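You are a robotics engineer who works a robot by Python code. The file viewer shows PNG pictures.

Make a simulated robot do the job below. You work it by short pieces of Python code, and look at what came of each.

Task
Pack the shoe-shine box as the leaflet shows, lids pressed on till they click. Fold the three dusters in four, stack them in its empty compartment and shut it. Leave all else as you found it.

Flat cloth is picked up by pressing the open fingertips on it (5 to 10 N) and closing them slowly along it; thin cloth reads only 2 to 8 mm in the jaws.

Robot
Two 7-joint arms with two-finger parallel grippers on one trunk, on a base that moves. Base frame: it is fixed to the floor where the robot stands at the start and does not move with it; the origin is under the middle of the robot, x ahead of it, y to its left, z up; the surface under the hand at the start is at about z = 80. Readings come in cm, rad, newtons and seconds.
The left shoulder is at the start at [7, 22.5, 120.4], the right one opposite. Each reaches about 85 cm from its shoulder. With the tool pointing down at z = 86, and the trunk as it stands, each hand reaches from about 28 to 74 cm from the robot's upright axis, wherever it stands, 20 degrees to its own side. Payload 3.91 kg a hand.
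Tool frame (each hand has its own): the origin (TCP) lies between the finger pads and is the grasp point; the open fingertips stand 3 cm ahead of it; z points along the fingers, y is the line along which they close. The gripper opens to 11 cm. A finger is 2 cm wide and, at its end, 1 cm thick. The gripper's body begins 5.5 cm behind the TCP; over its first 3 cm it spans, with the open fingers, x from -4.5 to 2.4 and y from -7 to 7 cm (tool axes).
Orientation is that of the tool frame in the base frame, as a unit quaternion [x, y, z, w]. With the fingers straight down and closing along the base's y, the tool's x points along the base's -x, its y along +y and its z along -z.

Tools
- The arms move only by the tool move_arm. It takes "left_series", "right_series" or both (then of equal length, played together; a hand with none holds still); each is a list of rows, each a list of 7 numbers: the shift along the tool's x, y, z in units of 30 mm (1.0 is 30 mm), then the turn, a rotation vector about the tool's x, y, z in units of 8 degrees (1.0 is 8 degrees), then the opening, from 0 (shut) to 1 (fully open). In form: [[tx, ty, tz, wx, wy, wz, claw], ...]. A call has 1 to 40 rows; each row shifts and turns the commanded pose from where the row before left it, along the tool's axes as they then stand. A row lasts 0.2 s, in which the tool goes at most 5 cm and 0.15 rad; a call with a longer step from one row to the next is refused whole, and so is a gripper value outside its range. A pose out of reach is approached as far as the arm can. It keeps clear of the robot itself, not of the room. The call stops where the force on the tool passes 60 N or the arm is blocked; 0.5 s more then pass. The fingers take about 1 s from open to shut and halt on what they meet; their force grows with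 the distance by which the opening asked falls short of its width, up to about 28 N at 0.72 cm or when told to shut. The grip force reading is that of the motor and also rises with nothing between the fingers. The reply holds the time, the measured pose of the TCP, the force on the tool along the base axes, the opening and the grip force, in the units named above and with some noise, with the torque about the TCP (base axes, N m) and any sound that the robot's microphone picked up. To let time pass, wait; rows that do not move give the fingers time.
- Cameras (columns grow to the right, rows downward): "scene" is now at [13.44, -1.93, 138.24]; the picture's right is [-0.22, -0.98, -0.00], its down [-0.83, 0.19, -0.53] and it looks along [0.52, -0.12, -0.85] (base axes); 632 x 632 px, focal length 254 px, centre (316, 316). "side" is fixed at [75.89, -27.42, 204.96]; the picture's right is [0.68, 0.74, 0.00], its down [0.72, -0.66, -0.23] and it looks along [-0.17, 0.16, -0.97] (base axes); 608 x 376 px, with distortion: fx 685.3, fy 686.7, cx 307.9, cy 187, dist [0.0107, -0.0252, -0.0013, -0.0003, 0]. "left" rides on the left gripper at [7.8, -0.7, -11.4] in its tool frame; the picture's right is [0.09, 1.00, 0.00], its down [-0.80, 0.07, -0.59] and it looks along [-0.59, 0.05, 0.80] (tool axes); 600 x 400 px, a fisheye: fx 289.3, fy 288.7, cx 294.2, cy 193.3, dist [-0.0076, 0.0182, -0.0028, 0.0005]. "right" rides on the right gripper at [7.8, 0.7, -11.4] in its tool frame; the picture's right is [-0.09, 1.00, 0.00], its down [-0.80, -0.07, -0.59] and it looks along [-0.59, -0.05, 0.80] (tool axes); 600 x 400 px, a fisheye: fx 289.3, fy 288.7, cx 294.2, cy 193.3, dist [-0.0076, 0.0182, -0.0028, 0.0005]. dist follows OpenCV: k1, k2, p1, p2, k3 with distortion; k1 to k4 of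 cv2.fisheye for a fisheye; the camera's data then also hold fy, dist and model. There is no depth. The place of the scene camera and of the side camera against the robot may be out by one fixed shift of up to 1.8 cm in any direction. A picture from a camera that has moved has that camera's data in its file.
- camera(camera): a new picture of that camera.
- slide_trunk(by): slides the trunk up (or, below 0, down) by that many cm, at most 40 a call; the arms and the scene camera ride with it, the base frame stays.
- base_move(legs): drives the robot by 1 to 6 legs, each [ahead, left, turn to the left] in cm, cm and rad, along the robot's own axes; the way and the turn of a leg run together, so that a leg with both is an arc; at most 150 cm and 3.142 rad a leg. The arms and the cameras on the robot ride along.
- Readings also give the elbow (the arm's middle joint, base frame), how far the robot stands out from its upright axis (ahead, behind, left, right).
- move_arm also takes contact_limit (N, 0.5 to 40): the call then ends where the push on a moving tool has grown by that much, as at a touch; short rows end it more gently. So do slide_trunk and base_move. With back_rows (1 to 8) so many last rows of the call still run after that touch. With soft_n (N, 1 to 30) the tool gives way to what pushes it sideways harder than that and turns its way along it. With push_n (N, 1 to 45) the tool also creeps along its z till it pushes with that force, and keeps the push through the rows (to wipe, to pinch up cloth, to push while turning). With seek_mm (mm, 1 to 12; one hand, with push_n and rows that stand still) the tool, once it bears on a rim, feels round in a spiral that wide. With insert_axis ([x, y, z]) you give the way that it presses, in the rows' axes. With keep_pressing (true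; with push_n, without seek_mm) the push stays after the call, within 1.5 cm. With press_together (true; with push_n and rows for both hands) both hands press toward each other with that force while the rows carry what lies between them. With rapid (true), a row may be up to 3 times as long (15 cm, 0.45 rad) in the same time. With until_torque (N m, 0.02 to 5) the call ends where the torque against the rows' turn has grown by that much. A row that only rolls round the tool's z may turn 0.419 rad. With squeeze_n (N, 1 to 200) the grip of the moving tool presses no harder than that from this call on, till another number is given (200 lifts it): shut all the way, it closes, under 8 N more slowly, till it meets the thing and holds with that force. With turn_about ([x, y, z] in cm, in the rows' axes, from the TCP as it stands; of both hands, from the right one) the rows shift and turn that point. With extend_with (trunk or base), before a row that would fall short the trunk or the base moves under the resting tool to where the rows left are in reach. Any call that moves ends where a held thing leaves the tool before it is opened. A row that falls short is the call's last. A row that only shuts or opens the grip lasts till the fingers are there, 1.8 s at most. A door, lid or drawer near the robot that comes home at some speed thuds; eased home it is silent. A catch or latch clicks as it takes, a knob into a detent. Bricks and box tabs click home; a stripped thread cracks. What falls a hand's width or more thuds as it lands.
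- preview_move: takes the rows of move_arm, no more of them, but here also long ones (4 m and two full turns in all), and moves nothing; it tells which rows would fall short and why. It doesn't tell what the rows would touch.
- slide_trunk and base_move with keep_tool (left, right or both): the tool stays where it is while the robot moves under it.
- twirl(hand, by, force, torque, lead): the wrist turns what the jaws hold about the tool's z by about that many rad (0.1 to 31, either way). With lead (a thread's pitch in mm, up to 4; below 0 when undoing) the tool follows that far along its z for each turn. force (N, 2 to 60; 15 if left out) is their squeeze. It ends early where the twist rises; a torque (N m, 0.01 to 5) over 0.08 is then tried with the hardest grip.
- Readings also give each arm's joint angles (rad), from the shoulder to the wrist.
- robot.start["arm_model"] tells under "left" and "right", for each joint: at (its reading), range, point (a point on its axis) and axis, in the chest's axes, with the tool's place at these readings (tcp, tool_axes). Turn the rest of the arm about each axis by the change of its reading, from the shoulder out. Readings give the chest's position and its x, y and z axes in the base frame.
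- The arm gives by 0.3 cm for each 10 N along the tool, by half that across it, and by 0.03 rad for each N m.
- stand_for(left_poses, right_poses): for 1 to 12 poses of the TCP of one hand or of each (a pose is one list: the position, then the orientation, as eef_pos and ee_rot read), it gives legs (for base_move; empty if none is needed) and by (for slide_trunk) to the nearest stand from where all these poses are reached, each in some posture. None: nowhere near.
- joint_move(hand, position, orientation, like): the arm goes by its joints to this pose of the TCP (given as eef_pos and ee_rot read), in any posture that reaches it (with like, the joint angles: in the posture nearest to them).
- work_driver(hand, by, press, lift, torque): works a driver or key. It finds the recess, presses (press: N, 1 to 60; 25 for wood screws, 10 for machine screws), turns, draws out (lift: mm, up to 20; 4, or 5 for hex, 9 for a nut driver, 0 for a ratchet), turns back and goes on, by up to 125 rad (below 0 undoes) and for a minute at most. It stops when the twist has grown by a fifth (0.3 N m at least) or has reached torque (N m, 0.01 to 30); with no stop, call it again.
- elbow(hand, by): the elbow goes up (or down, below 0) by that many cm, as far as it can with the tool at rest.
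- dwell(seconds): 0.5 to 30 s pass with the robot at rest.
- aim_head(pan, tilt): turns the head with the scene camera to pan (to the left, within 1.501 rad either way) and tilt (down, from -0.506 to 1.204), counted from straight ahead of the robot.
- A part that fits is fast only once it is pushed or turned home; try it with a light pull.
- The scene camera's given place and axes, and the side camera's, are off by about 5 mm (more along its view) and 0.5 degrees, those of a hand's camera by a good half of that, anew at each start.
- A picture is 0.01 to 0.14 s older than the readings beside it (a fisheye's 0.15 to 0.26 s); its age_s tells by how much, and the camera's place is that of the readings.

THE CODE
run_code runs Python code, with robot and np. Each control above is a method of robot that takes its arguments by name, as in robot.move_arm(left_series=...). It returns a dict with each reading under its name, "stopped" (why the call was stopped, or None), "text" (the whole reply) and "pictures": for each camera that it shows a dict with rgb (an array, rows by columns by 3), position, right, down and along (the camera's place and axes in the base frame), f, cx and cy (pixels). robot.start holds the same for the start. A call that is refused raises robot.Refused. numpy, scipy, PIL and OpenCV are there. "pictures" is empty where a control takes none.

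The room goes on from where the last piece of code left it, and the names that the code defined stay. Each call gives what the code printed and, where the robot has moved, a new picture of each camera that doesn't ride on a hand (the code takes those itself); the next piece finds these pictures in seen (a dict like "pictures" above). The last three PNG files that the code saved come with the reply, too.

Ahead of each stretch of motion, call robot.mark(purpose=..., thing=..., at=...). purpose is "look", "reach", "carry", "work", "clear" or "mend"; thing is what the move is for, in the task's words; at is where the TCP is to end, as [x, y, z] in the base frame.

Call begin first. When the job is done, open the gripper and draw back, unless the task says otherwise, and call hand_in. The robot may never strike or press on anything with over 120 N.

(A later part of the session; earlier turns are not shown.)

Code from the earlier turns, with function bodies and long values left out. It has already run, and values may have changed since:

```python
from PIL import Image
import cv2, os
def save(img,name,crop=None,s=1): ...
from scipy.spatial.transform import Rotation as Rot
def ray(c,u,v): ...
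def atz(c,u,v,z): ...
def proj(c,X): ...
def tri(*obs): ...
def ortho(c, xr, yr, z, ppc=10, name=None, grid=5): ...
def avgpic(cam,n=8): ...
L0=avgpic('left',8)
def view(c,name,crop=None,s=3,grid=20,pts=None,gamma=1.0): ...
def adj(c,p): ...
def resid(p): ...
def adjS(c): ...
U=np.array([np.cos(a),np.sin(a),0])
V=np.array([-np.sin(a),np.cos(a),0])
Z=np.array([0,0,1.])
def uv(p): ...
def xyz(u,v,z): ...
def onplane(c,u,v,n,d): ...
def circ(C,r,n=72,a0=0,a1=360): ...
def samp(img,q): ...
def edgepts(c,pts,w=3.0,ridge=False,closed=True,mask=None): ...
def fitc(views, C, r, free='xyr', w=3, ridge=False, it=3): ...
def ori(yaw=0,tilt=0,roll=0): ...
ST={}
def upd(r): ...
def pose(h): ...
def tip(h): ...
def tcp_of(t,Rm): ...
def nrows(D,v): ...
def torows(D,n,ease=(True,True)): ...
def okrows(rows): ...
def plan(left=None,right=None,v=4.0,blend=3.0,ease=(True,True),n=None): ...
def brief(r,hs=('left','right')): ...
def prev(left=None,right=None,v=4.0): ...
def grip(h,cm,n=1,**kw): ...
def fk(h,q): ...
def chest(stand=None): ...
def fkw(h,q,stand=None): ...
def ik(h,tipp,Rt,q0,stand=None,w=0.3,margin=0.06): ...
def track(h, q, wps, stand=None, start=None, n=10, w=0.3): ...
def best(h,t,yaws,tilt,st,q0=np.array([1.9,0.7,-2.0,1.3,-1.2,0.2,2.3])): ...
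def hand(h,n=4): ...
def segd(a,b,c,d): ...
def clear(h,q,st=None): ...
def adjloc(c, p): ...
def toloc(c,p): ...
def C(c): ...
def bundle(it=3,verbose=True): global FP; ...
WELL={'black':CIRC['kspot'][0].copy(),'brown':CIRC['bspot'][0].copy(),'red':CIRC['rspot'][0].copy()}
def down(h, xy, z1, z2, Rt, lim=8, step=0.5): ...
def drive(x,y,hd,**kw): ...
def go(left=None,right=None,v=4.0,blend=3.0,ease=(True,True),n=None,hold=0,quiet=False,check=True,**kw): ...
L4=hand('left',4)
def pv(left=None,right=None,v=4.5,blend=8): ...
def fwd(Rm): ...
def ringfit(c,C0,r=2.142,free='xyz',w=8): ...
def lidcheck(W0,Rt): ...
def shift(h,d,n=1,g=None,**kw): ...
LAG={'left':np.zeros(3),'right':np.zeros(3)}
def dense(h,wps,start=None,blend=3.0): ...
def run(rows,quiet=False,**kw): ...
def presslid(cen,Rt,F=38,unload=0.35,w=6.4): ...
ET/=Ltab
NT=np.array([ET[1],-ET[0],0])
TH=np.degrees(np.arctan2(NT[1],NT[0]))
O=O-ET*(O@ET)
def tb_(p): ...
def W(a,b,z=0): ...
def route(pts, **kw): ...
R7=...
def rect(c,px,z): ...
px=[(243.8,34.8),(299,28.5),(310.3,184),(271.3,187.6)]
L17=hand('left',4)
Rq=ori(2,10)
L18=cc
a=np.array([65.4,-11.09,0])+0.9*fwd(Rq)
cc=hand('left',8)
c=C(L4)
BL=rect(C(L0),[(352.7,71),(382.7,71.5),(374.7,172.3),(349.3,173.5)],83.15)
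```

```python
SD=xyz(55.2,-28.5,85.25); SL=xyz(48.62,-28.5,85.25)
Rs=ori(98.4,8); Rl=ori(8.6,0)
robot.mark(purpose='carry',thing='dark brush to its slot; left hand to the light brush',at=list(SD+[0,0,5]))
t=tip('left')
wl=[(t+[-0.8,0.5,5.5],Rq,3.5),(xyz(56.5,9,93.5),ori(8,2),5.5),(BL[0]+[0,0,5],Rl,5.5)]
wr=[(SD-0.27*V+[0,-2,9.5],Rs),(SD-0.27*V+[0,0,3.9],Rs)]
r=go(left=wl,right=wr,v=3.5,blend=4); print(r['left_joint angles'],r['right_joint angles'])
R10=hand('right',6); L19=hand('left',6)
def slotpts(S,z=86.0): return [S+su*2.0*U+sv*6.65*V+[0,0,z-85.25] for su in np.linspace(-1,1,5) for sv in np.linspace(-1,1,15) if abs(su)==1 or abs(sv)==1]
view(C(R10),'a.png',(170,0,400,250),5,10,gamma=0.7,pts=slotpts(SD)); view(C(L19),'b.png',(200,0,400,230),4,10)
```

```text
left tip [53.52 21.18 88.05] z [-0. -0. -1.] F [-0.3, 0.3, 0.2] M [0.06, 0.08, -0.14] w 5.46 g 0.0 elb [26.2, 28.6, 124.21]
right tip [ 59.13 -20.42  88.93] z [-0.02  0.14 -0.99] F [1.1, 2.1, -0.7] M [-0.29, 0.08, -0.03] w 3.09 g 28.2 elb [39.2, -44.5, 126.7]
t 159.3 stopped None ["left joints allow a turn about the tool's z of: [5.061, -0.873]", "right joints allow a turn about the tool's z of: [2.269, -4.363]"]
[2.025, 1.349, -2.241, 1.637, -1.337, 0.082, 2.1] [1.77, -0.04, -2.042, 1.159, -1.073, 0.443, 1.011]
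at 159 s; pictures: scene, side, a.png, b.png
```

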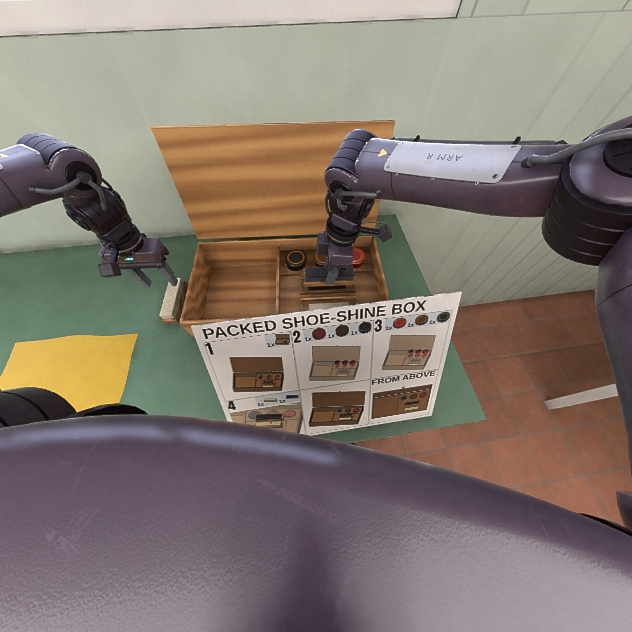

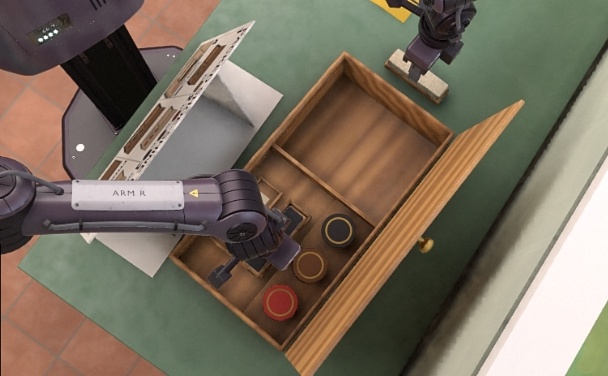

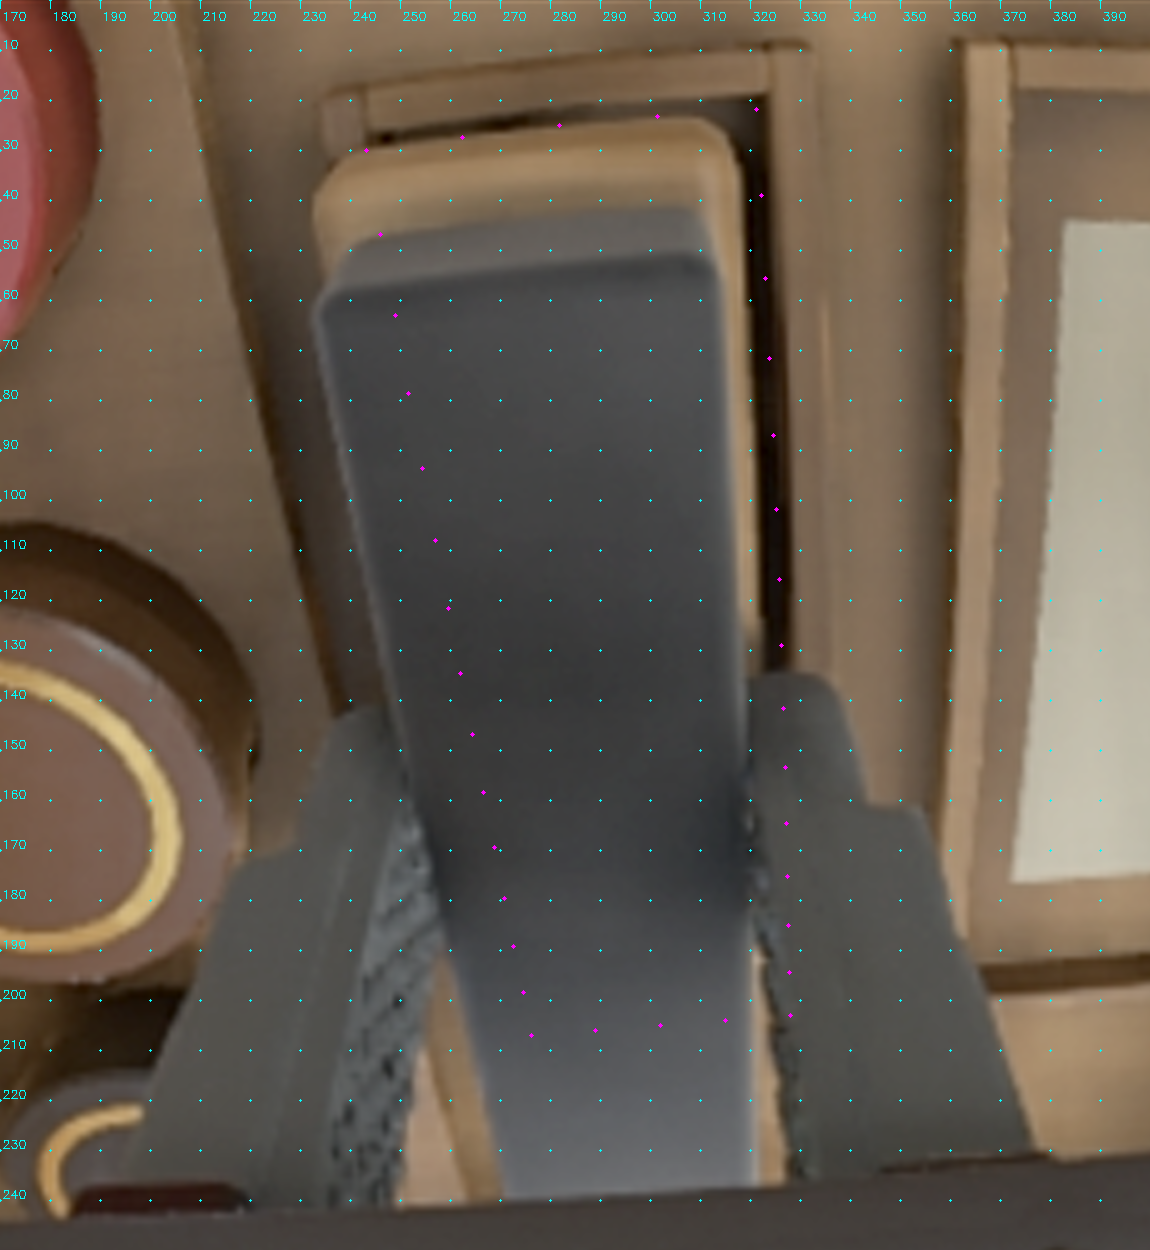

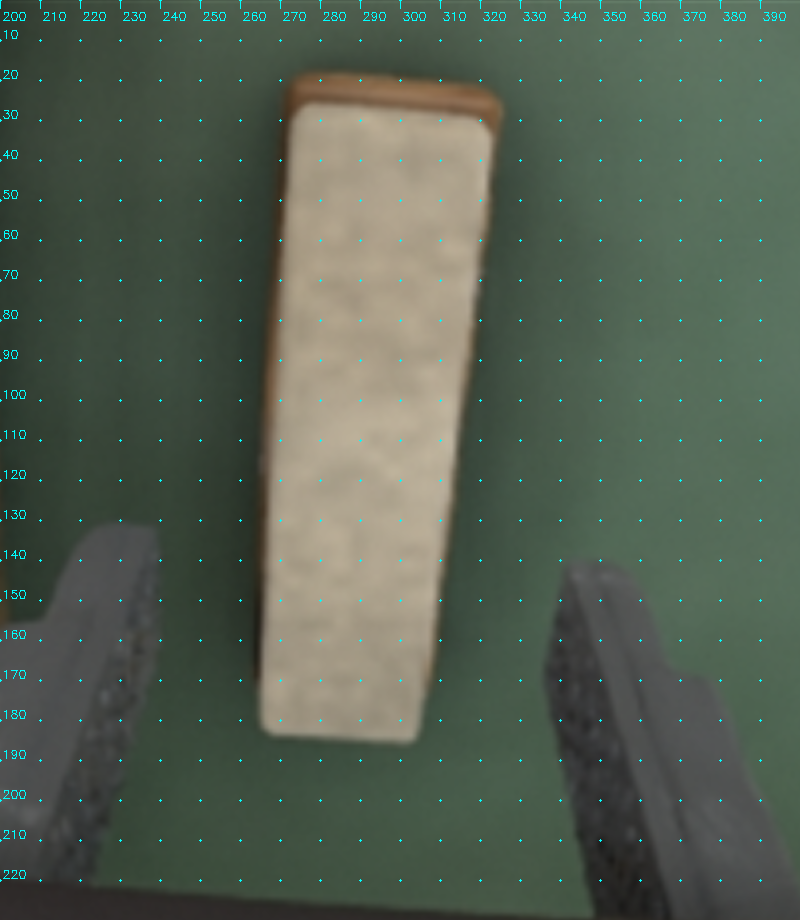

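```python
c=C(R10); t=tip('right'); zt=t[2]+1.38
s=[uv(atz(c,*p,86.0)) for p in [(243,27),(323.5,19),(328,130)]]; print('slot',s)
b=[uv(atz(c,*p,zt)) for p in [(232.5,59.5),(313.3,50.5),(319,140),(248,140),(270.5,238),(321,234)]]; print('brush',b)
print('lp',[uv(atz(c,*p,85.25)) for p in [(382.7,43.7),(372.3,176.5)]])
su=(s[0][0]+s[1][0])/2; sv=(s[0][1]+s[1][1])/2+6.65
bu=np.mean([q[0] for q in b]); bv=(b[0][1]+b[1][1])/2+6.0
print(su,sv,bu,bv,uv(t))
BL=rect(C(L19),[(273,25.5),(323.8,29.5),(304.5,186),(264.7,183.5)],83.15); print(BL)
```

```text
slot [array([ 57.18, -35.32,  86.  ]), array([ 53.07, -35.3 ,  86.  ]), array([ 53.09, -28.42,  86.  ])]
brush [array([ 57.06, -34.85,  90.31]), array([ 53.94, -34.84,  90.31]), array([ 53.92, -30.63,  90.31]), array([ 57.13, -30.98,  90.31]), array([ 57.21, -23.61,  90.31]), array([ 54.03, -23.67,  90.31])]
lp [array([ 49.7 , -33.65,  85.25]), array([ 49.71, -23.58,  85.25])]
55.125 -28.660000000000004 55.548333333333325 -28.845 [ 55.51 -28.84  88.93]
(array([53.2 , 21.09, 83.15]), np.float64(8.455656921069366), np.float64(12.209226528369102), np.float64(3.2153474930211345))
at 159 s; pictures: none, as the robot has not moved
```

```python
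Rs=ori(98.9,8); t=tip('right'); xy=(t-0.40*U+0.2*V)[:2]
tl=np.r_[BL[0][:2],81.7]; Rl=ori(BL[1],0)
r=go(left=[(tl+[0,0,3],Rl,5),(tl,Rl,5)],right=[(np.r_[xy,88.4],Rs)],v=1.8)
R11=hand('right',6); c=C(R11); t=tip('right')
view(c,'a.png',(200,0,370,150),7,10,gamma=0.7,pts=slotpts(xyz(55.12,-28.64,85.25)))
```

```text
left tip [53.08 21.07 81.68] z [-0.01 -0.   -1.  ] F [0.3, -1.7, 1.3] M [0.29, -0.02, -0.13] w 5.17 g 0.0 elb [27.4, 28.1, 122.7]
right tip [ 58.71 -20.26  88.48] z [-0.02  0.14 -0.99] F [0.8, 1.5, -0.2] M [-0.11, 0.04, -0.11] w 3.09 g 28.3 elb [39.2, -44.4, 126.61]
t 160.7 stopped None ["left joints allow a turn about the tool's z of: [5.061, -0.873]", "right joints allow a turn about the tool's z of: [2.269, -4.363]"]
at 161 s; pictures: scene, side, a.png
```

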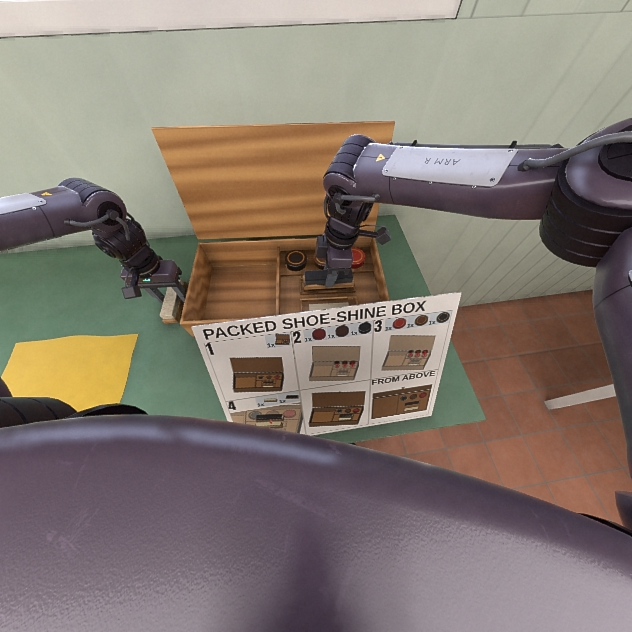

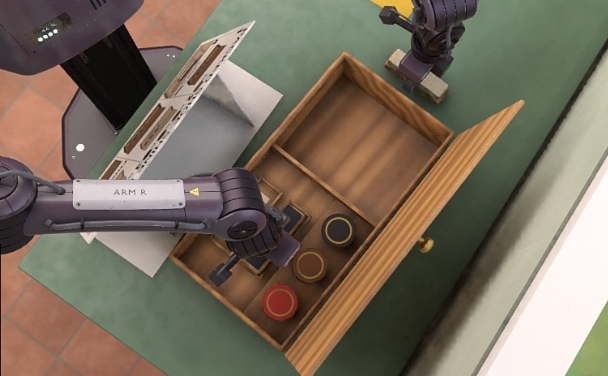

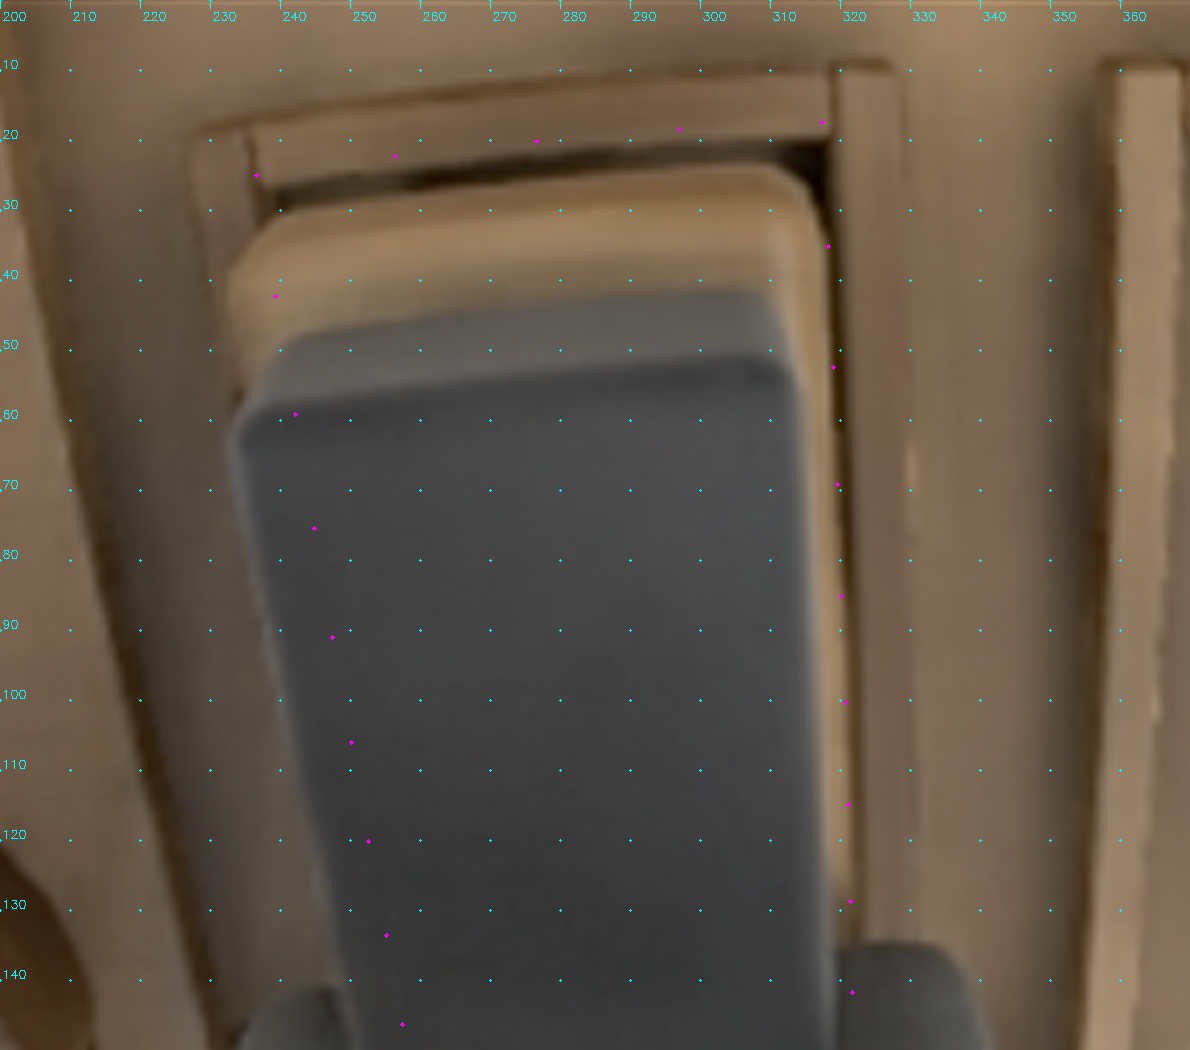

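```python
t=tip('right'); xy=(t-0.06*U+0.07*V)[:2]
r=go(right=[(np.r_[xy,88.25],Rs),(np.r_[xy,87.0],Rs)],v=0.4,blend=0.02,contact_limit=9)
R11=hand('right',6); view(C(R11),'a.png',(200,0,370,150),5,10,gamma=0.7)
```

```text
right tip [ 58.69 -20.19  87.17] z [-0.02  0.13 -0.99] F [0.0, 2.6, 5.2] M [-0.62, -0.18, -0.02] w 3.09 g 27.9 elb [39.3, -44.2, 125.8]
t 161.9 stopped None ["right joints allow a turn about the tool's z of: [2.269, -4.363]"]
at 162 s; pictures: scene, side, a.png
```

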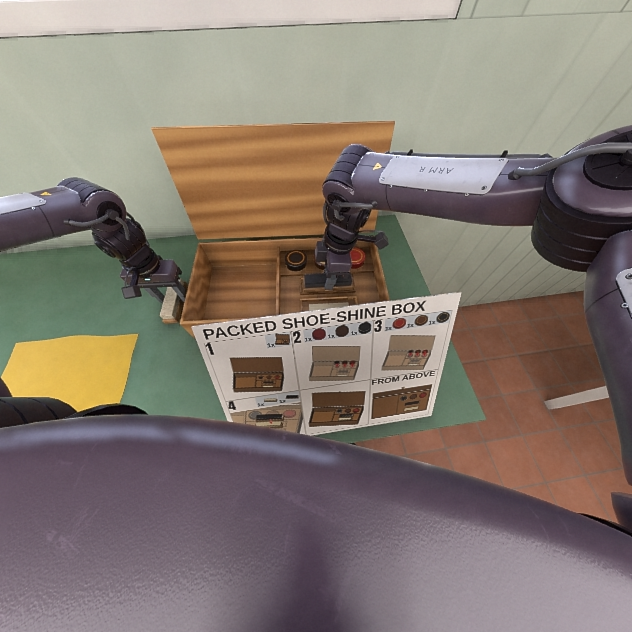

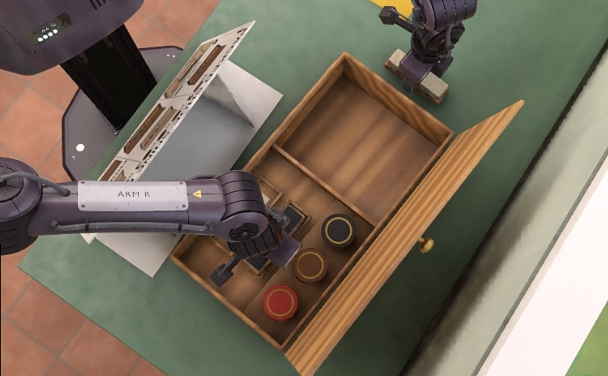

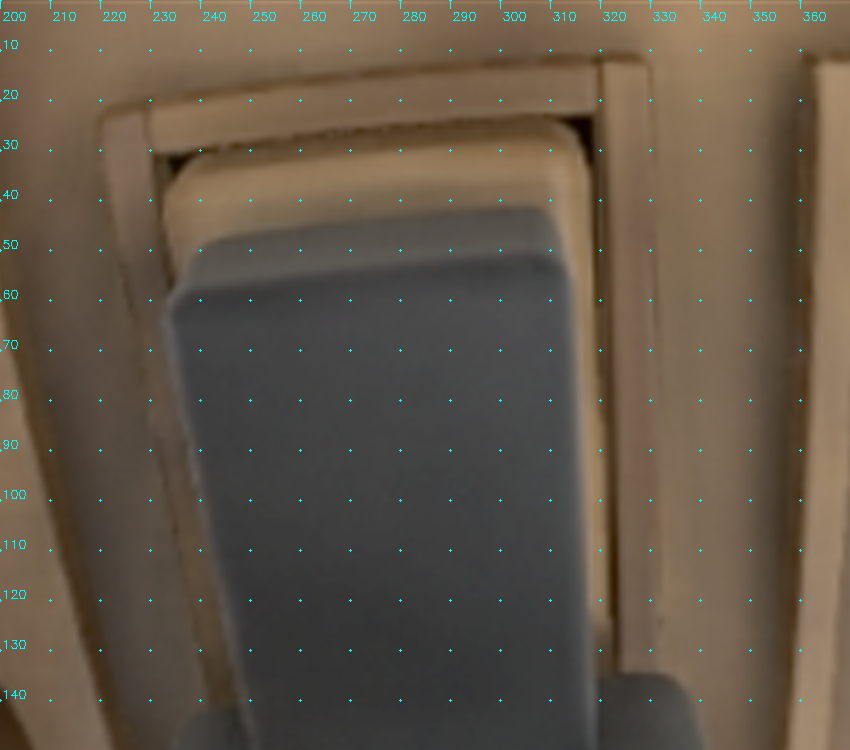

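```python
robot.mark(purpose='carry',thing='light brush to its slot; right hand clear',at=list(SL+[0,0,5]))
r=run({'left_series':[[0,0,0,0,0,0,1.5/11]]*2,'right_series':[[0,0,0,0,0,0,4.4/11]]*2})
if r['left_gripper_width']>2.8:
    tl=tip('left'); tr_=tip('right'); Rs2=ori(-81.6,0)
    SL=xyz(48.58,-28.55,85.25)
    wl=[(tl+[0,0,13],Rl),(xyz(51,-8,95),ori(-50,0)),(SL+[0,1,8.5],Rs2),(SL+[0,0,3.5],Rs2)]
    wr=[(tr_+[0,0,7.5],Rs,4.4),(W(33,-62,95),ori(40,8),5)]
    r=go(left=wl,right=wr,v=3.8,blend=4); print(r['left_joint angles'],r['right_joint angles'])
    L20=hand('left',6)
    view(C(L20),'a.png',(200,0,400,250),5,10,gamma=0.7,pts=slotpts(SL))
```

```text
left tip [53.1  21.12 81.7 ] z [-0.01 -0.   -1.  ] F [1.7, -1.3, 1.4] M [0.33, 0.21, -0.15] w 3.09 g 27.9 elb [27.5, 28.1, 122.7]
right tip [ 58.71 -20.22  87.2 ] z [-0.03  0.13 -0.99] F [-0.5, 2.5, 0.8] M [-0.37, -0.11, 0.01] w 4.4 g 0.0 elb [39.3, -44.1, 125.8]
t 163.9 stopped None ["left joints allow a turn about the tool's z of: [5.061, -0.873]", "right joints allow a turn about the tool's z of: [2.269, -4.363]"]
left tip [ 51.98 -21.16  88.68] z [ 0.01  0.   -1.  ] F [-0.1, -2.3, 0.5] M [0.38, 0.0, -0.11] w 3.09 g 28.2 elb [43.4, 3.8, 131.0]
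right tip [ 61.79 -48.93  94.61] z [ 0.11  0.09 -0.99] F [-0.4, 1.5, -1.6] M [0.03, -0.18, -0.04] w 5.0 g 0.1 elb [31.9, -62.9, 128.39]
t 169.4 stopped None ["left joints allow a turn about the tool's z of: [4.887, -1.396]", "right joints allow a turn about the tool's z of: [1.571, -4.712]"]
[1.92, 0.271, -2.128, 1.731, -1.066, 0.251, 1.695] [1.861, 0.632, -1.981, 1.379, -1.234, 0.283, 1.522]
at 169 s; pictures: scene, side, a.png
```

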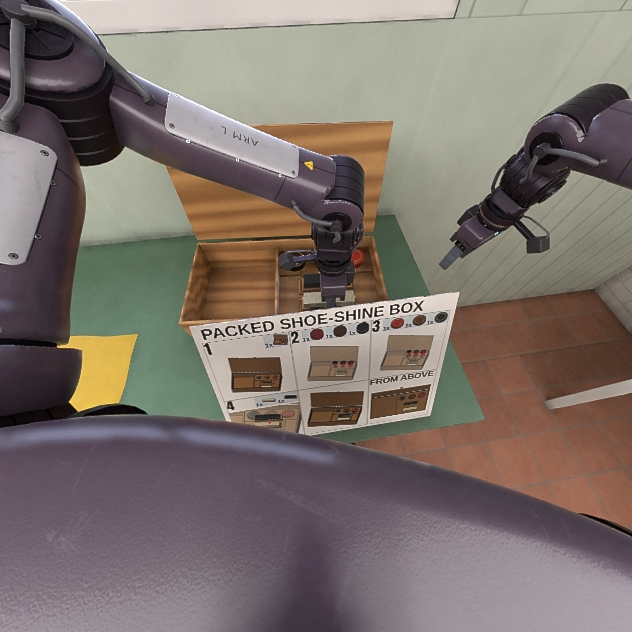

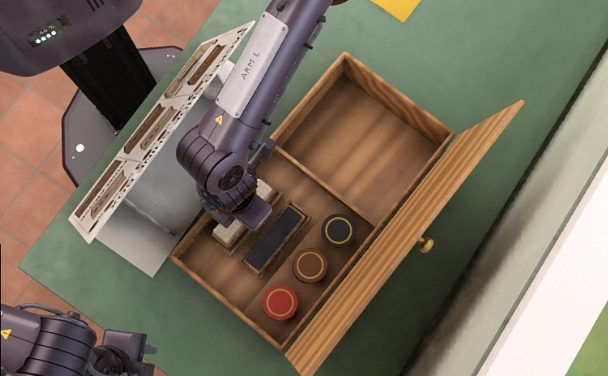

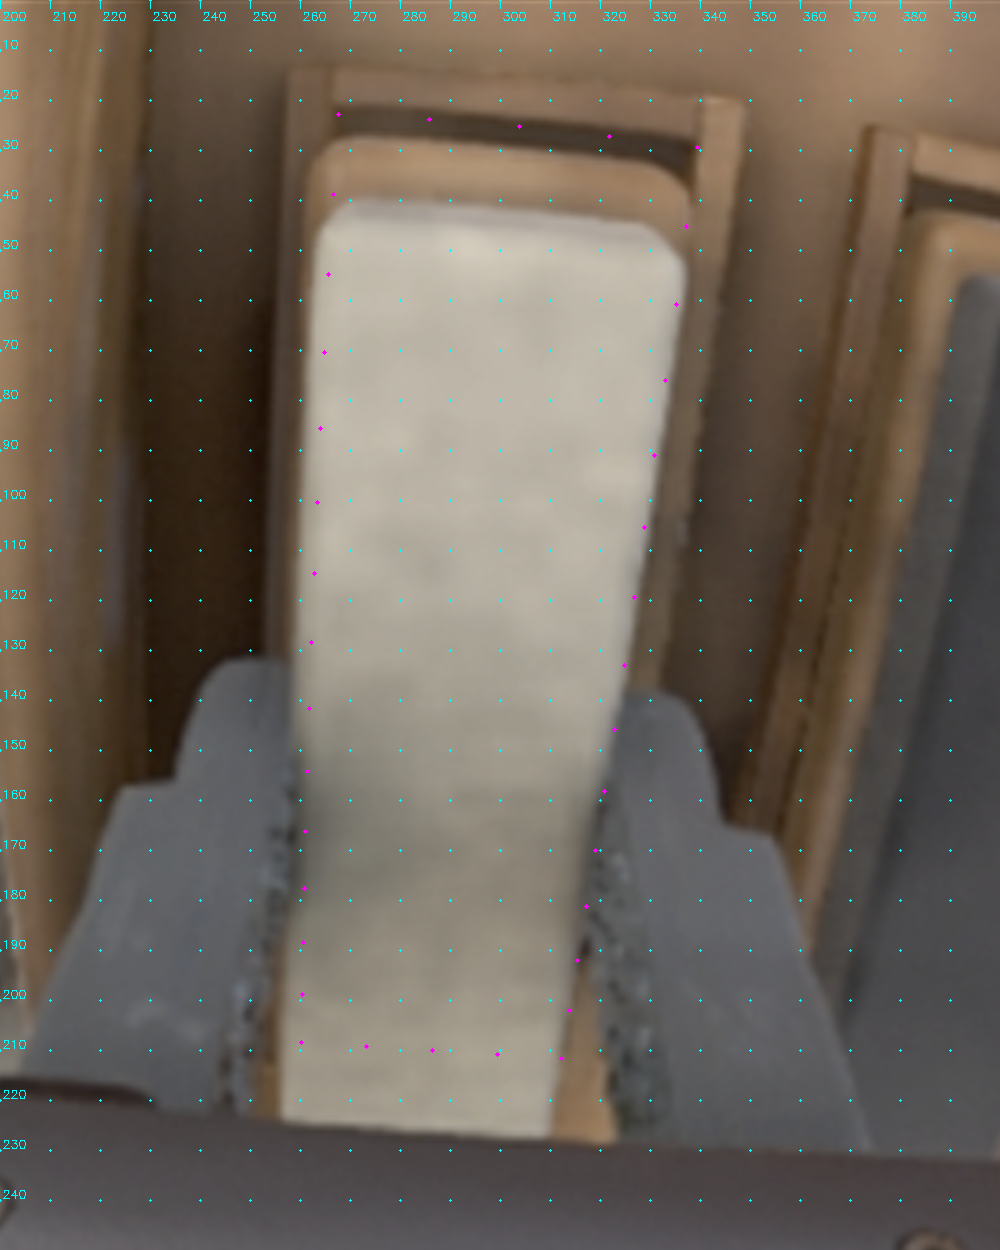

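```python
c=C(L20); t=tip('left'); zt=t[2]+1.45
s=[uv(atz(c,*p,86.0)) for p in [(266.5,20.3),(339.8,28.5)]]; print('slot',s,[uv(atz(c,*p,86.0)) for p in [(257.5,30),(253,130),(348,30),(332.3,135)]])
b=[uv(atz(c,*p,zt)) for p in [(263.7,43.5),(338,49.5),(258.7,140),(323.5,140),(256.3,222),(310,224)]]; print('brush',b)
su=(s[0][0]+s[1][0])/2; sv=(s[0][1]+s[1][1])/2-6.65
bu=np.mean([q[0] for q in b]); bv=(b[0][1]+b[1][1])/2-6.0
print(su,sv,bu,bv,uv(t))
du,dv=su-bu,sv-bv
if abs(du)<0.6 and abs(dv)<0.6:
    xy=(t+0.85*du*U+0.85*dv*V)[:2]
    r=go(left=[(np.r_[xy,88.2],Rs2),(np.r_[xy,86.9],Rs2)],v=0.4,blend=0.02,contact_limit=9)
    L21=hand('left',6); view(C(L21),'a.png',(220,0,400,150),5,10,gamma=0.7)
```

```text
slot [array([ 46.51, -21.76,  86.  ]), array([ 50.6 , -21.85,  86.  ])] [array([ 46.04, -22.35,  86.  ]), array([ 45.99, -28.7 ,  86.  ]), array([ 51.07, -21.87,  86.  ]), array([ 51.09, -28.65,  86.  ])]
brush [array([ 46.77, -22.58,  90.13]), array([ 49.97, -22.56,  90.13]), array([ 46.73, -27.31,  90.13]), array([ 49.9 , -27.06,  90.13]), array([ 46.66, -32.78,  90.13]), array([ 49.89, -32.68,  90.13])]
48.555 -28.455 48.32 -28.57 [ 48.33 -28.52  88.68]
left tip [ 52.22 -21.01  87.1 ] z [-0.    0.01 -1.  ] F [-1.6, -0.2, 3.2] M [0.33, -0.15, 0.1] w 3.09 g 28.1 elb [43.7, 3.2, 130.3]
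t 170.9 stopped None ["left joints allow a turn about the tool's z of: [4.887, -1.396]"]
at 171 s; pictures: scene, side, a.png
```

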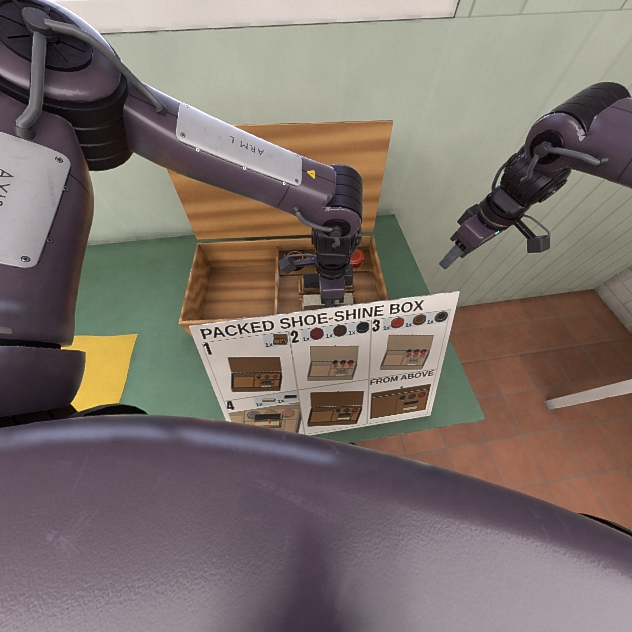

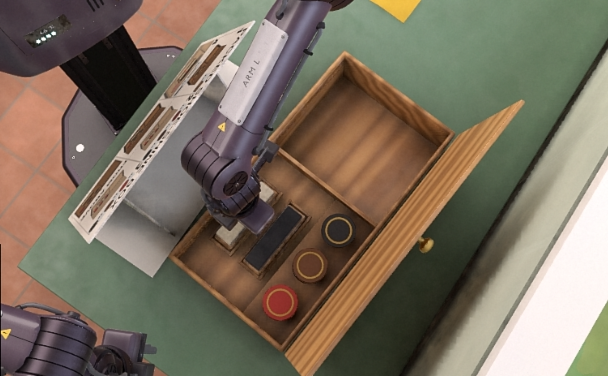

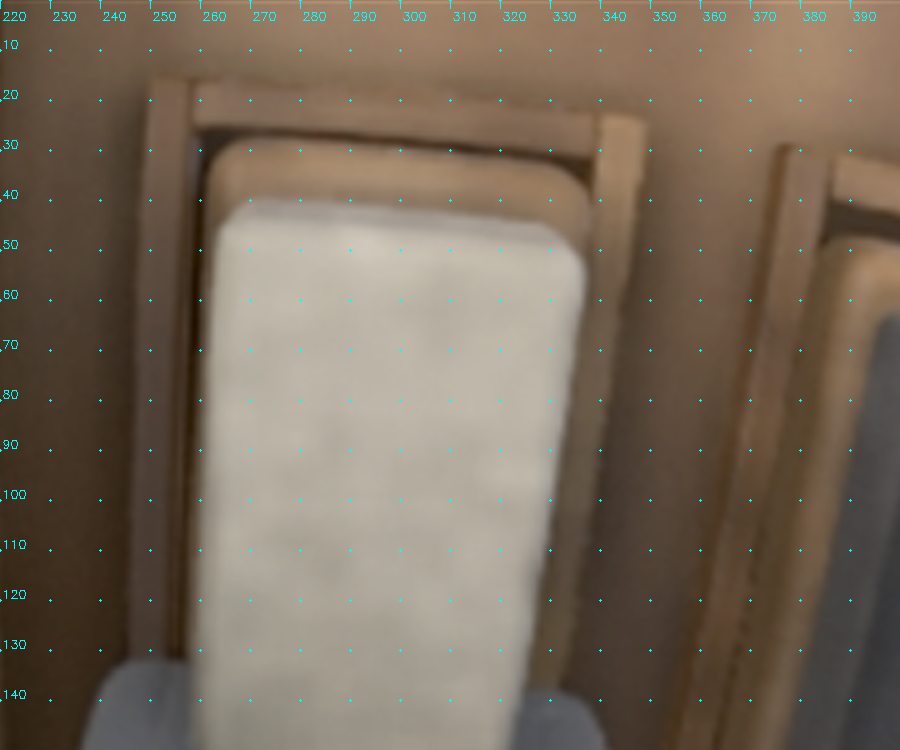

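```python
def rel(ah,lf,z):
    x,y,h=ST['robot x, y, heading']; return np.array([x+ah*np.cos(h)-lf*np.sin(h),y+ah*np.sin(h)+lf*np.cos(h),z])
def hdg(): return np.degrees(ST['robot x, y, heading'][2])
robot.mark(purpose='clear',thing='light brush',at=list(rel(52,18,98)))
grip('left',4.4,quiet=True)
t=tip('left')
r=go(left=[(t+[0,0,7],Rs2,4.4),(rel(52,18,94.5),ori(hdg()-85,0),3.6)],right=[(rel(53,-19,94.5),ori(hdg()+85,0),3.6)],v=3.0)
Dn=avgpic('side',6); Dn['h']='side'; view(Dn,'a.png',(160,150,400,376),4,0)
robot.mark(purpose='reach',thing='yellow duster',at=list(W(5,49,83)))
r=route([(-16.5,-3,TH),(-17,20,TH),(-29,35.5,TH)])
r=upd(robot.aim_head(pan=0.0,tilt=1.05))
def tortho(c,ar,br,z=80.0,ppc=12,name='o.png',grid=5,pts=None,gamma=1.0):
    as_=np.arange(ar[1],ar[0],-1/ppc); bs=np.arange(br[1],br[0],-1/ppc)
    B,A=np.meshgrid(bs,as_); X=O+A[...,None]*NT+B[...,None]*ET+z*Z
    q=proj(c,X).astype(np.float32); im=cv2.remap(np.ascontiguousarray(c['rgb']),q[...,0],q[...,1],cv2.INTER_CUBIC)
    if gamma!=1: im=(255*(im/255.)**gamma).astype(np.uint8)
    o=im.copy()
    if grid:
        for a_ in np.arange(np.ceil(ar[0]/grid)*grid,ar[1],grid):
            j=int(round((ar[1]-a_)*ppc)); cv2.putText(o,'%g'%a_,(2,j+4),0,0.4,(255,0,255),1)
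            for b_ in np.arange(np.ceil(br[0]/grid)*grid,br[1],grid):
                i=int(round((br[1]-b_)*ppc)); cv2.circle(o,(i,j),1,(255,0,255),-1)
        for b_ in np.arange(np.ceil(br[0]/grid)*grid,br[1],grid):
            cv2.putText(o,'%g'%b_,(int(round((br[1]-b_)*ppc))-8,12),0,0.4,(255,0,255),1)
    if pts is not None:
        for p in pts: cv2.circle(o,(int(round((br[1]-p[1])*ppc)),int(round((ar[1]-p[0])*ppc))),3,(255,0,0),1)
    if name: Image.fromarray(o).save(name)
    return im
def scene(n=5):
    c=avgpic('scene',n); c['h']='scene'; return C(c)
S8=scene(); tortho(S8,(-5,60),(0,95),name='b.png');
```

```text
left tip [59.17 -9.36 94.47] z [ 0.01 -0.   -1.  ] F [-0.1, -1.8, 0.5] M [0.44, 0.08, -0.1] w 3.5 g 0.0 elb [40.4, 11.5, 133.7]
right tip [ 55.7  -46.17  94.52] z [ 0.  0. -1.] F [-0.5, 0.9, 0.3] M [-0.08, -0.33, 0.0] w 3.6 g 0.1 elb [31.8, -62.1, 130.7]
t 174.9 stopped None ["left joints allow a turn about the tool's z of: [4.189, -1.92]", "right joints allow a turn about the tool's z of: [1.92, -4.189]"]
left tip [24.66 60.54 94.51] z [ 0.  0. -1.] F [-0.8, 0.2, -0.7] M [0.15, 0.12, -0.11] w 3.5 g 0.1 elb [-0.3, 73.3, 133.7]
right tip [34.51 24.99 94.53] z [ 0.  0. -1.] F [-0.6, 0.8, -1.8] M [-0.04, -0.2, -0.06] w 3.6 g 0.1 elb [17.8, 1.6, 130.7]
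t 179.6 stopped None []
stand [-29.69  34.82   0.  ] 14.152057539731334
at 181 s; pictures: scene, side, a.png, b.png
```

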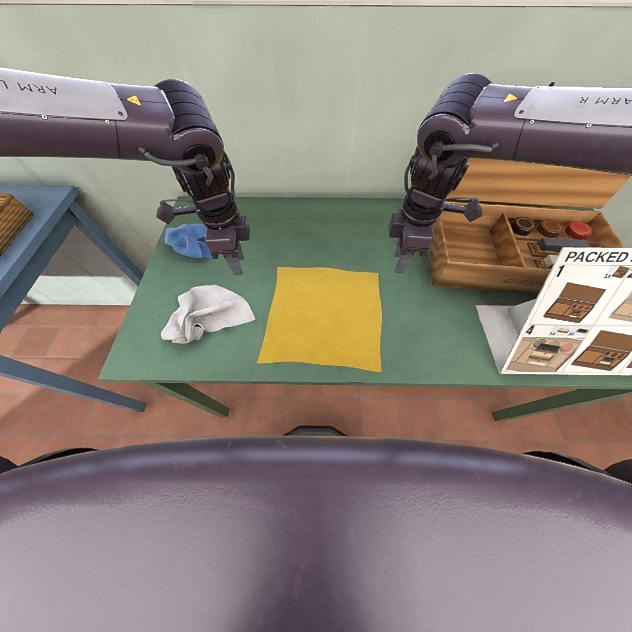

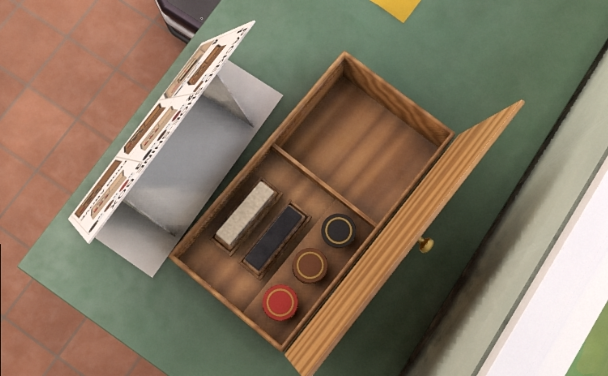

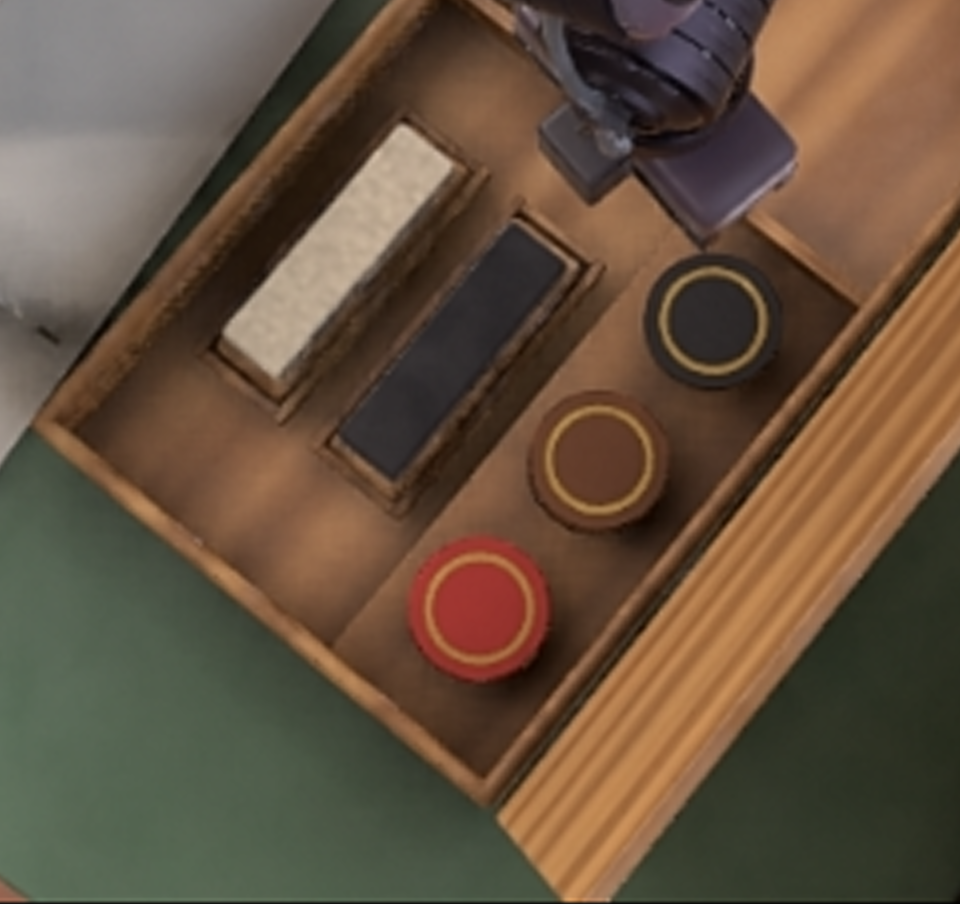

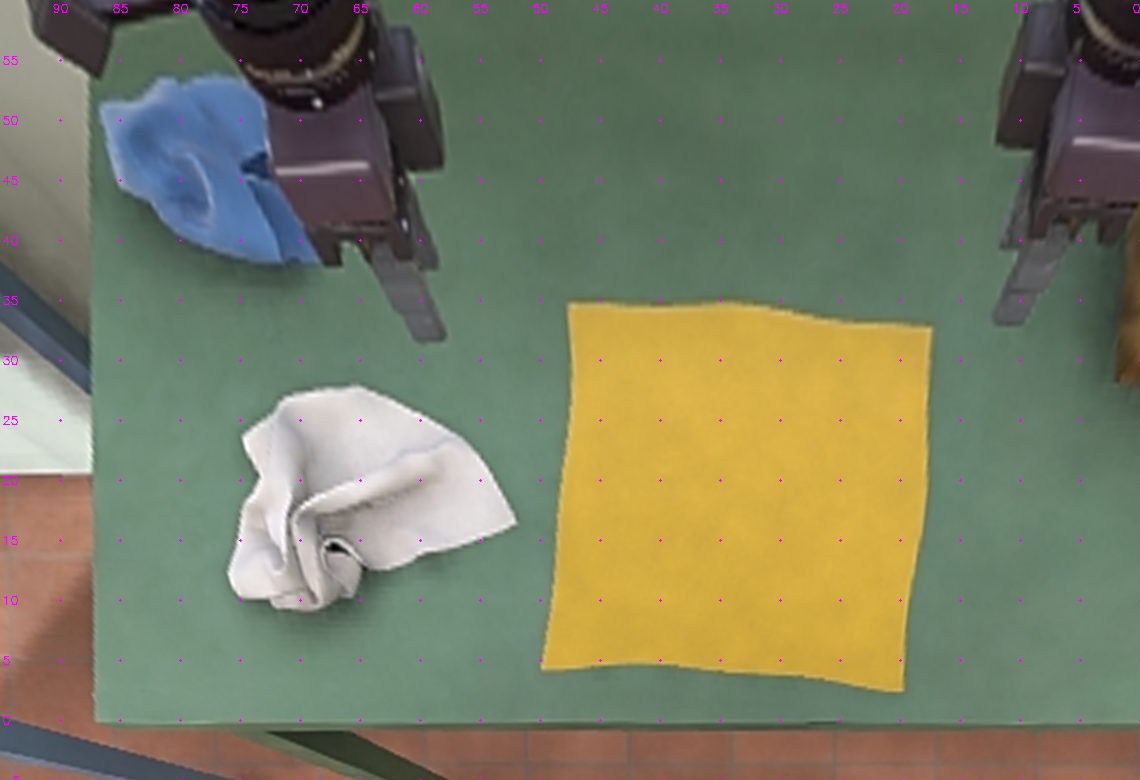

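```python
Y={'FL':np.array([4.2,49.9]),'FR':np.array([2.4,19.7]),'BL':np.array([34.8,47.7]),'BR':np.array([32.8,17.3])}
def W2(p,z): return W(p[0],p[1],z)
def unit(v): v=np.asarray(v,float); return v/np.linalg.norm(v)
def lean(Rm,dirw,deg):
    # turn the tool so that its fingers point more along the level direction dirw
    ax=np.cross(-Z,unit(dirw)); return Rot.from_rotvec(ax*np.radians(deg)).as_matrix()@Rm
dd=unit(Y['BL']+Y['BR']-Y['FL']-Y['FR']); ee=np.array([-dd[1],dd[0]]); psi=TH+np.degrees(np.arctan2(dd[1],dd[0])); dW=W2(dd,0)-O; print(dd,psi)
RL=ori(psi-90,0); RR=ori(psi+90,0)
w0=3.2
pL=Y['FL']-2.2*ee+(0.6+w0/2+0.15)*dd; pR=Y['FR']+2.2*ee+(0.6+w0/2+0.1)*dd
wl=[(W2(pL,84),RL,w0)]; wr=[(W2(pR,84),RR,w0)]
def arc(p0,R0_,dirw,run_,h,lean1,z1,n=6,z0=80.0):
    out=[]
    for s in np.linspace(0,1,n+1)[1:]:
        th=np.pi*s; out.append((p0+dirw*run_*(1-np.cos(th))/2+Z*(h*np.sin(th)+(z1-z0)*s),lean(R0_,dirw,lean1*s)))
    return out
for ln in (-15,-30):
    pv(left=wl+[(W2(pL,80),RL)]+arc(W2(pL,80),RL,dW,24,10,ln,82),right=wr+[(W2(pR,80),RR)]+arc(W2(pR,80),RR,dW,24,10,ln,82),blend=1)
```

```text
[ 1.   -0.08] 9.174506362734611
16 left hand would fall short: row 15, 16 (row 15: joint 3 at its end (1 is at the shoulder); short by 1.6 cm and 0.017 rad; another posture of the arm reaches the last pose; with extend_with the robot looks for a place from which th
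16 left hand would fall short: row 13, 14, 15, 16 (row 13: joint 3, 5 at its end (1 is at the shoulder); short by 0.8 cm and 0.017 rad; the last pose is in reach with the trunk moved by -10.0 cm; with extend_with the robot looks for
at 181 s; pictures: scene, side
```

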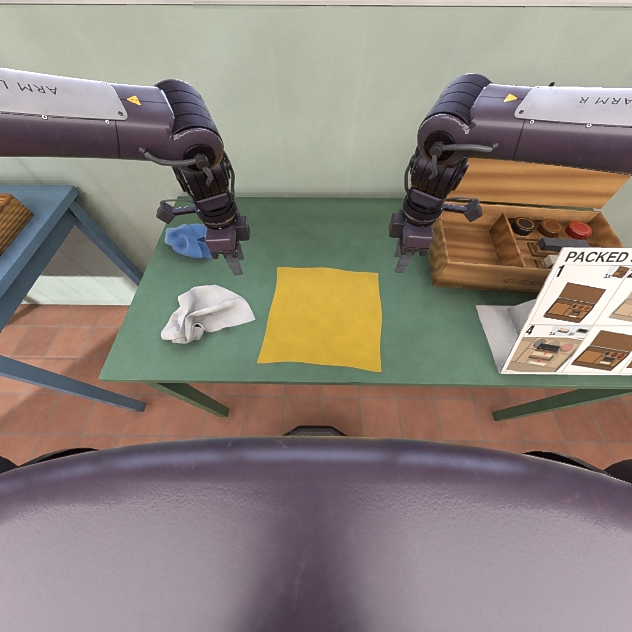

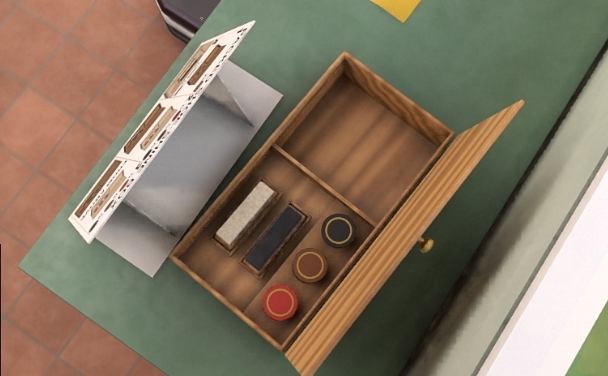

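```python
for a0 in (-29.7,-25,-22):
    for z in (121.9,116,111):
        p=W(a0,34.8); st=(p[0],p[1],TH,z); out=[]
        for h,pp,R_ in (('left',pL,RL),('right',pR,RR)):
            q0=np.array(ST[h+'_joint angles'])
            for nm,t_,Rt in (('s',W2(pp,80),R_),('top',W2(pp+12*dd,90),lean(R_,dW,-12)),('e15',W2(pp+24*dd,82),lean(R_,dW,-15)),('e30',W2(pp+24*dd,82),lean(R_,dW,-30))):
                q,e=ik(h,t_,Rt,q0,st,w=0.05,margin=0.1); out.append('%s %.1f'%(nm,e))
        print(a0,z,out)
```

```text
-29.7 121.9 ['s 0.0', 'top 0.0', 'e15 2.0', 'e30 7.9', 's 0.0', 'top 0.0', 'e15 0.3', 'e30 6.1']
-29.7 116 ['s 0.0', 'top 0.0', 'e15 1.6', 'e30 7.6', 's 0.0', 'top 0.0', 'e15 0.0', 'e30 5.9']
-29.7 111 ['s 0.0', 'top 0.0', 'e15 1.7', 'e30 7.8', 's 0.0', 'top 0.0', 'e15 0.2', 'e30 6.2']
-25 121.9 ['s 0.0', 'top 0.0', 'e15 0.0', 'e30 4.7', 's 0.0', 'top 0.0', 'e15 0.0', 'e30 2.9']
-25 116 ['s 0.0', 'top 0.0', 'e15 0.0', 'e30 4.6', 's 0.0', 'top 0.0', 'e15 0.0', 'e30 2.9']
-25 111 ['s 0.0', 'top 0.0', 'e15 0.0', 'e30 4.9', 's 0.0', 'top 0.0', 'e15 0.0', 'e30 3.3']
-22 121.9 ['s 0.0', 'top 0.0', 'e15 0.0', 'e30 2.8', 's 0.0', 'top 0.0', 'e15 0.0', 'e30 1.0']
-22 116 ['s 0.0', 'top 0.0', 'e15 0.0', 'e30 2.7', 's 0.0', 'top 0.0', 'e15 0.0', 'e30 1.0']
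-22 111 ['s 0.7', 'top 0.0', 'e15 0.0', 'e30 3.0', 's 1.9', 'top 0.0', 'e15 0.0', 'e30 1.5']
at 181 s; pictures: none, as the robot has not moved
```

```python
pL=Y['BL']-2.2*ee-(0.6+w0/2+0.15)*dd; pR=Y['BR']+2.2*ee-(0.6+w0/2+0.1)*dd
wl=[(W2(pL,84),RL,w0)]; wr=[(W2(pR,84),RR,w0)]
for ln in (-30,-40,-50):
    pv(left=wl+[(W2(pL,80),RL)]+arc(W2(pL,80),RL,-dW,24,10,ln,82),right=wr+[(W2(pR,80),RR)]+arc(W2(pR,80),RR,-dW,24,10,ln,82),blend=1)
```

```text
15 every row is in reach
15 every row is in reach
15 right hand would fall short: row 14, 15 (row 14: the arm would meet the robot's body; short by 1.6 cm and 0.035 rad; another posture of the arm reaches the last pose; with extend_with the robot looks for a place from which the row
at 181 s; pictures: scene, side
```

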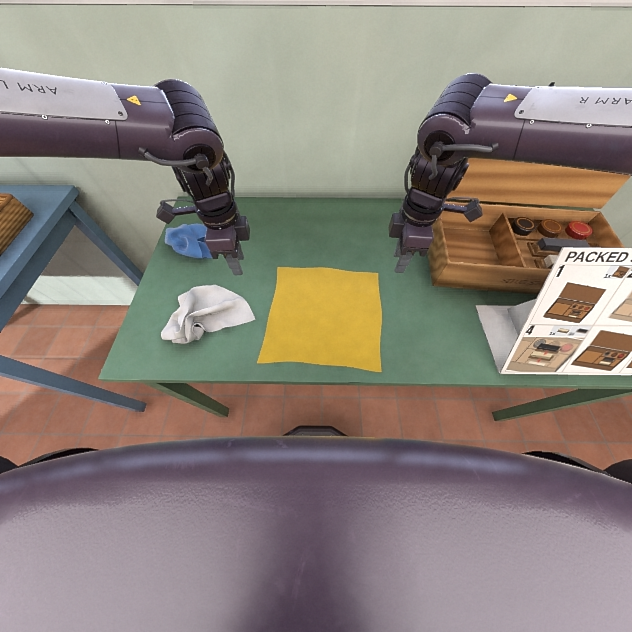

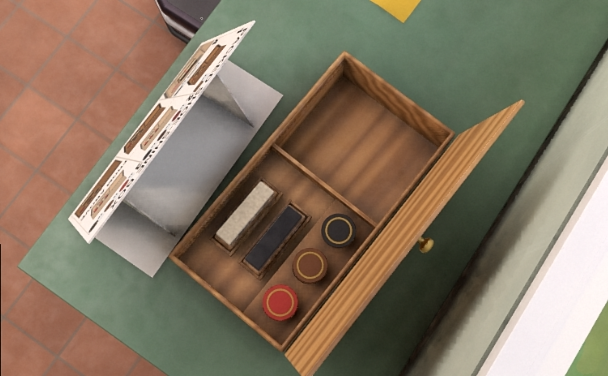

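```python
robot.mark(purpose='reach',thing='far corners of the yellow duster',at=list(W2(pL,83)))
r=go(left=[(W2(pL,83),RL,w0)],right=[(W2(pR,83),RR,w0)],v=3.5)
def both(name='a.png',crop=(150,20,450,250),s=2.4,pts=None,gamma=1.0,grid=20):
    cl=C(hand('left',3)); cr=C(hand('right',3))
    view(cl,'_l.png',crop,s,grid,pts,gamma); view(cr,'_r.png',crop,s,grid,pts,gamma)
    a=np.array(Image.open('_l.png')); b=np.array(Image.open('_r.png')); os.remove('_l.png'); os.remove('_r.png')
    Image.fromarray(np.hstack([a,b])).save(name); return cl,cr
cl,cr=both(pts=[W2(p,80) for p in Y.values()])
```

```text
left tip [36.18 55.75 83.01] z [ 0. -0. -1.] F [-1.6, -1.7, 2.8] M [0.33, -0.09, 0.07] w 3.2 g 0.1 elb [8.7, 62.3, 122.6]
right tip [40.73 29.93 82.95] z [ 0.  0. -1.] F [0.6, 2.1, 0.3] M [-0.33, 0.14, -0.01] w 3.3 g 0.1 elb [20.5, 11.1, 123.5]
t 183.3 stopped None ["left joints allow a turn about the tool's z of: [4.014, -2.618]", "right joints allow a turn about the tool's z of: [2.269, -4.189]"]
at 183 s; pictures: scene, side, a.png
```

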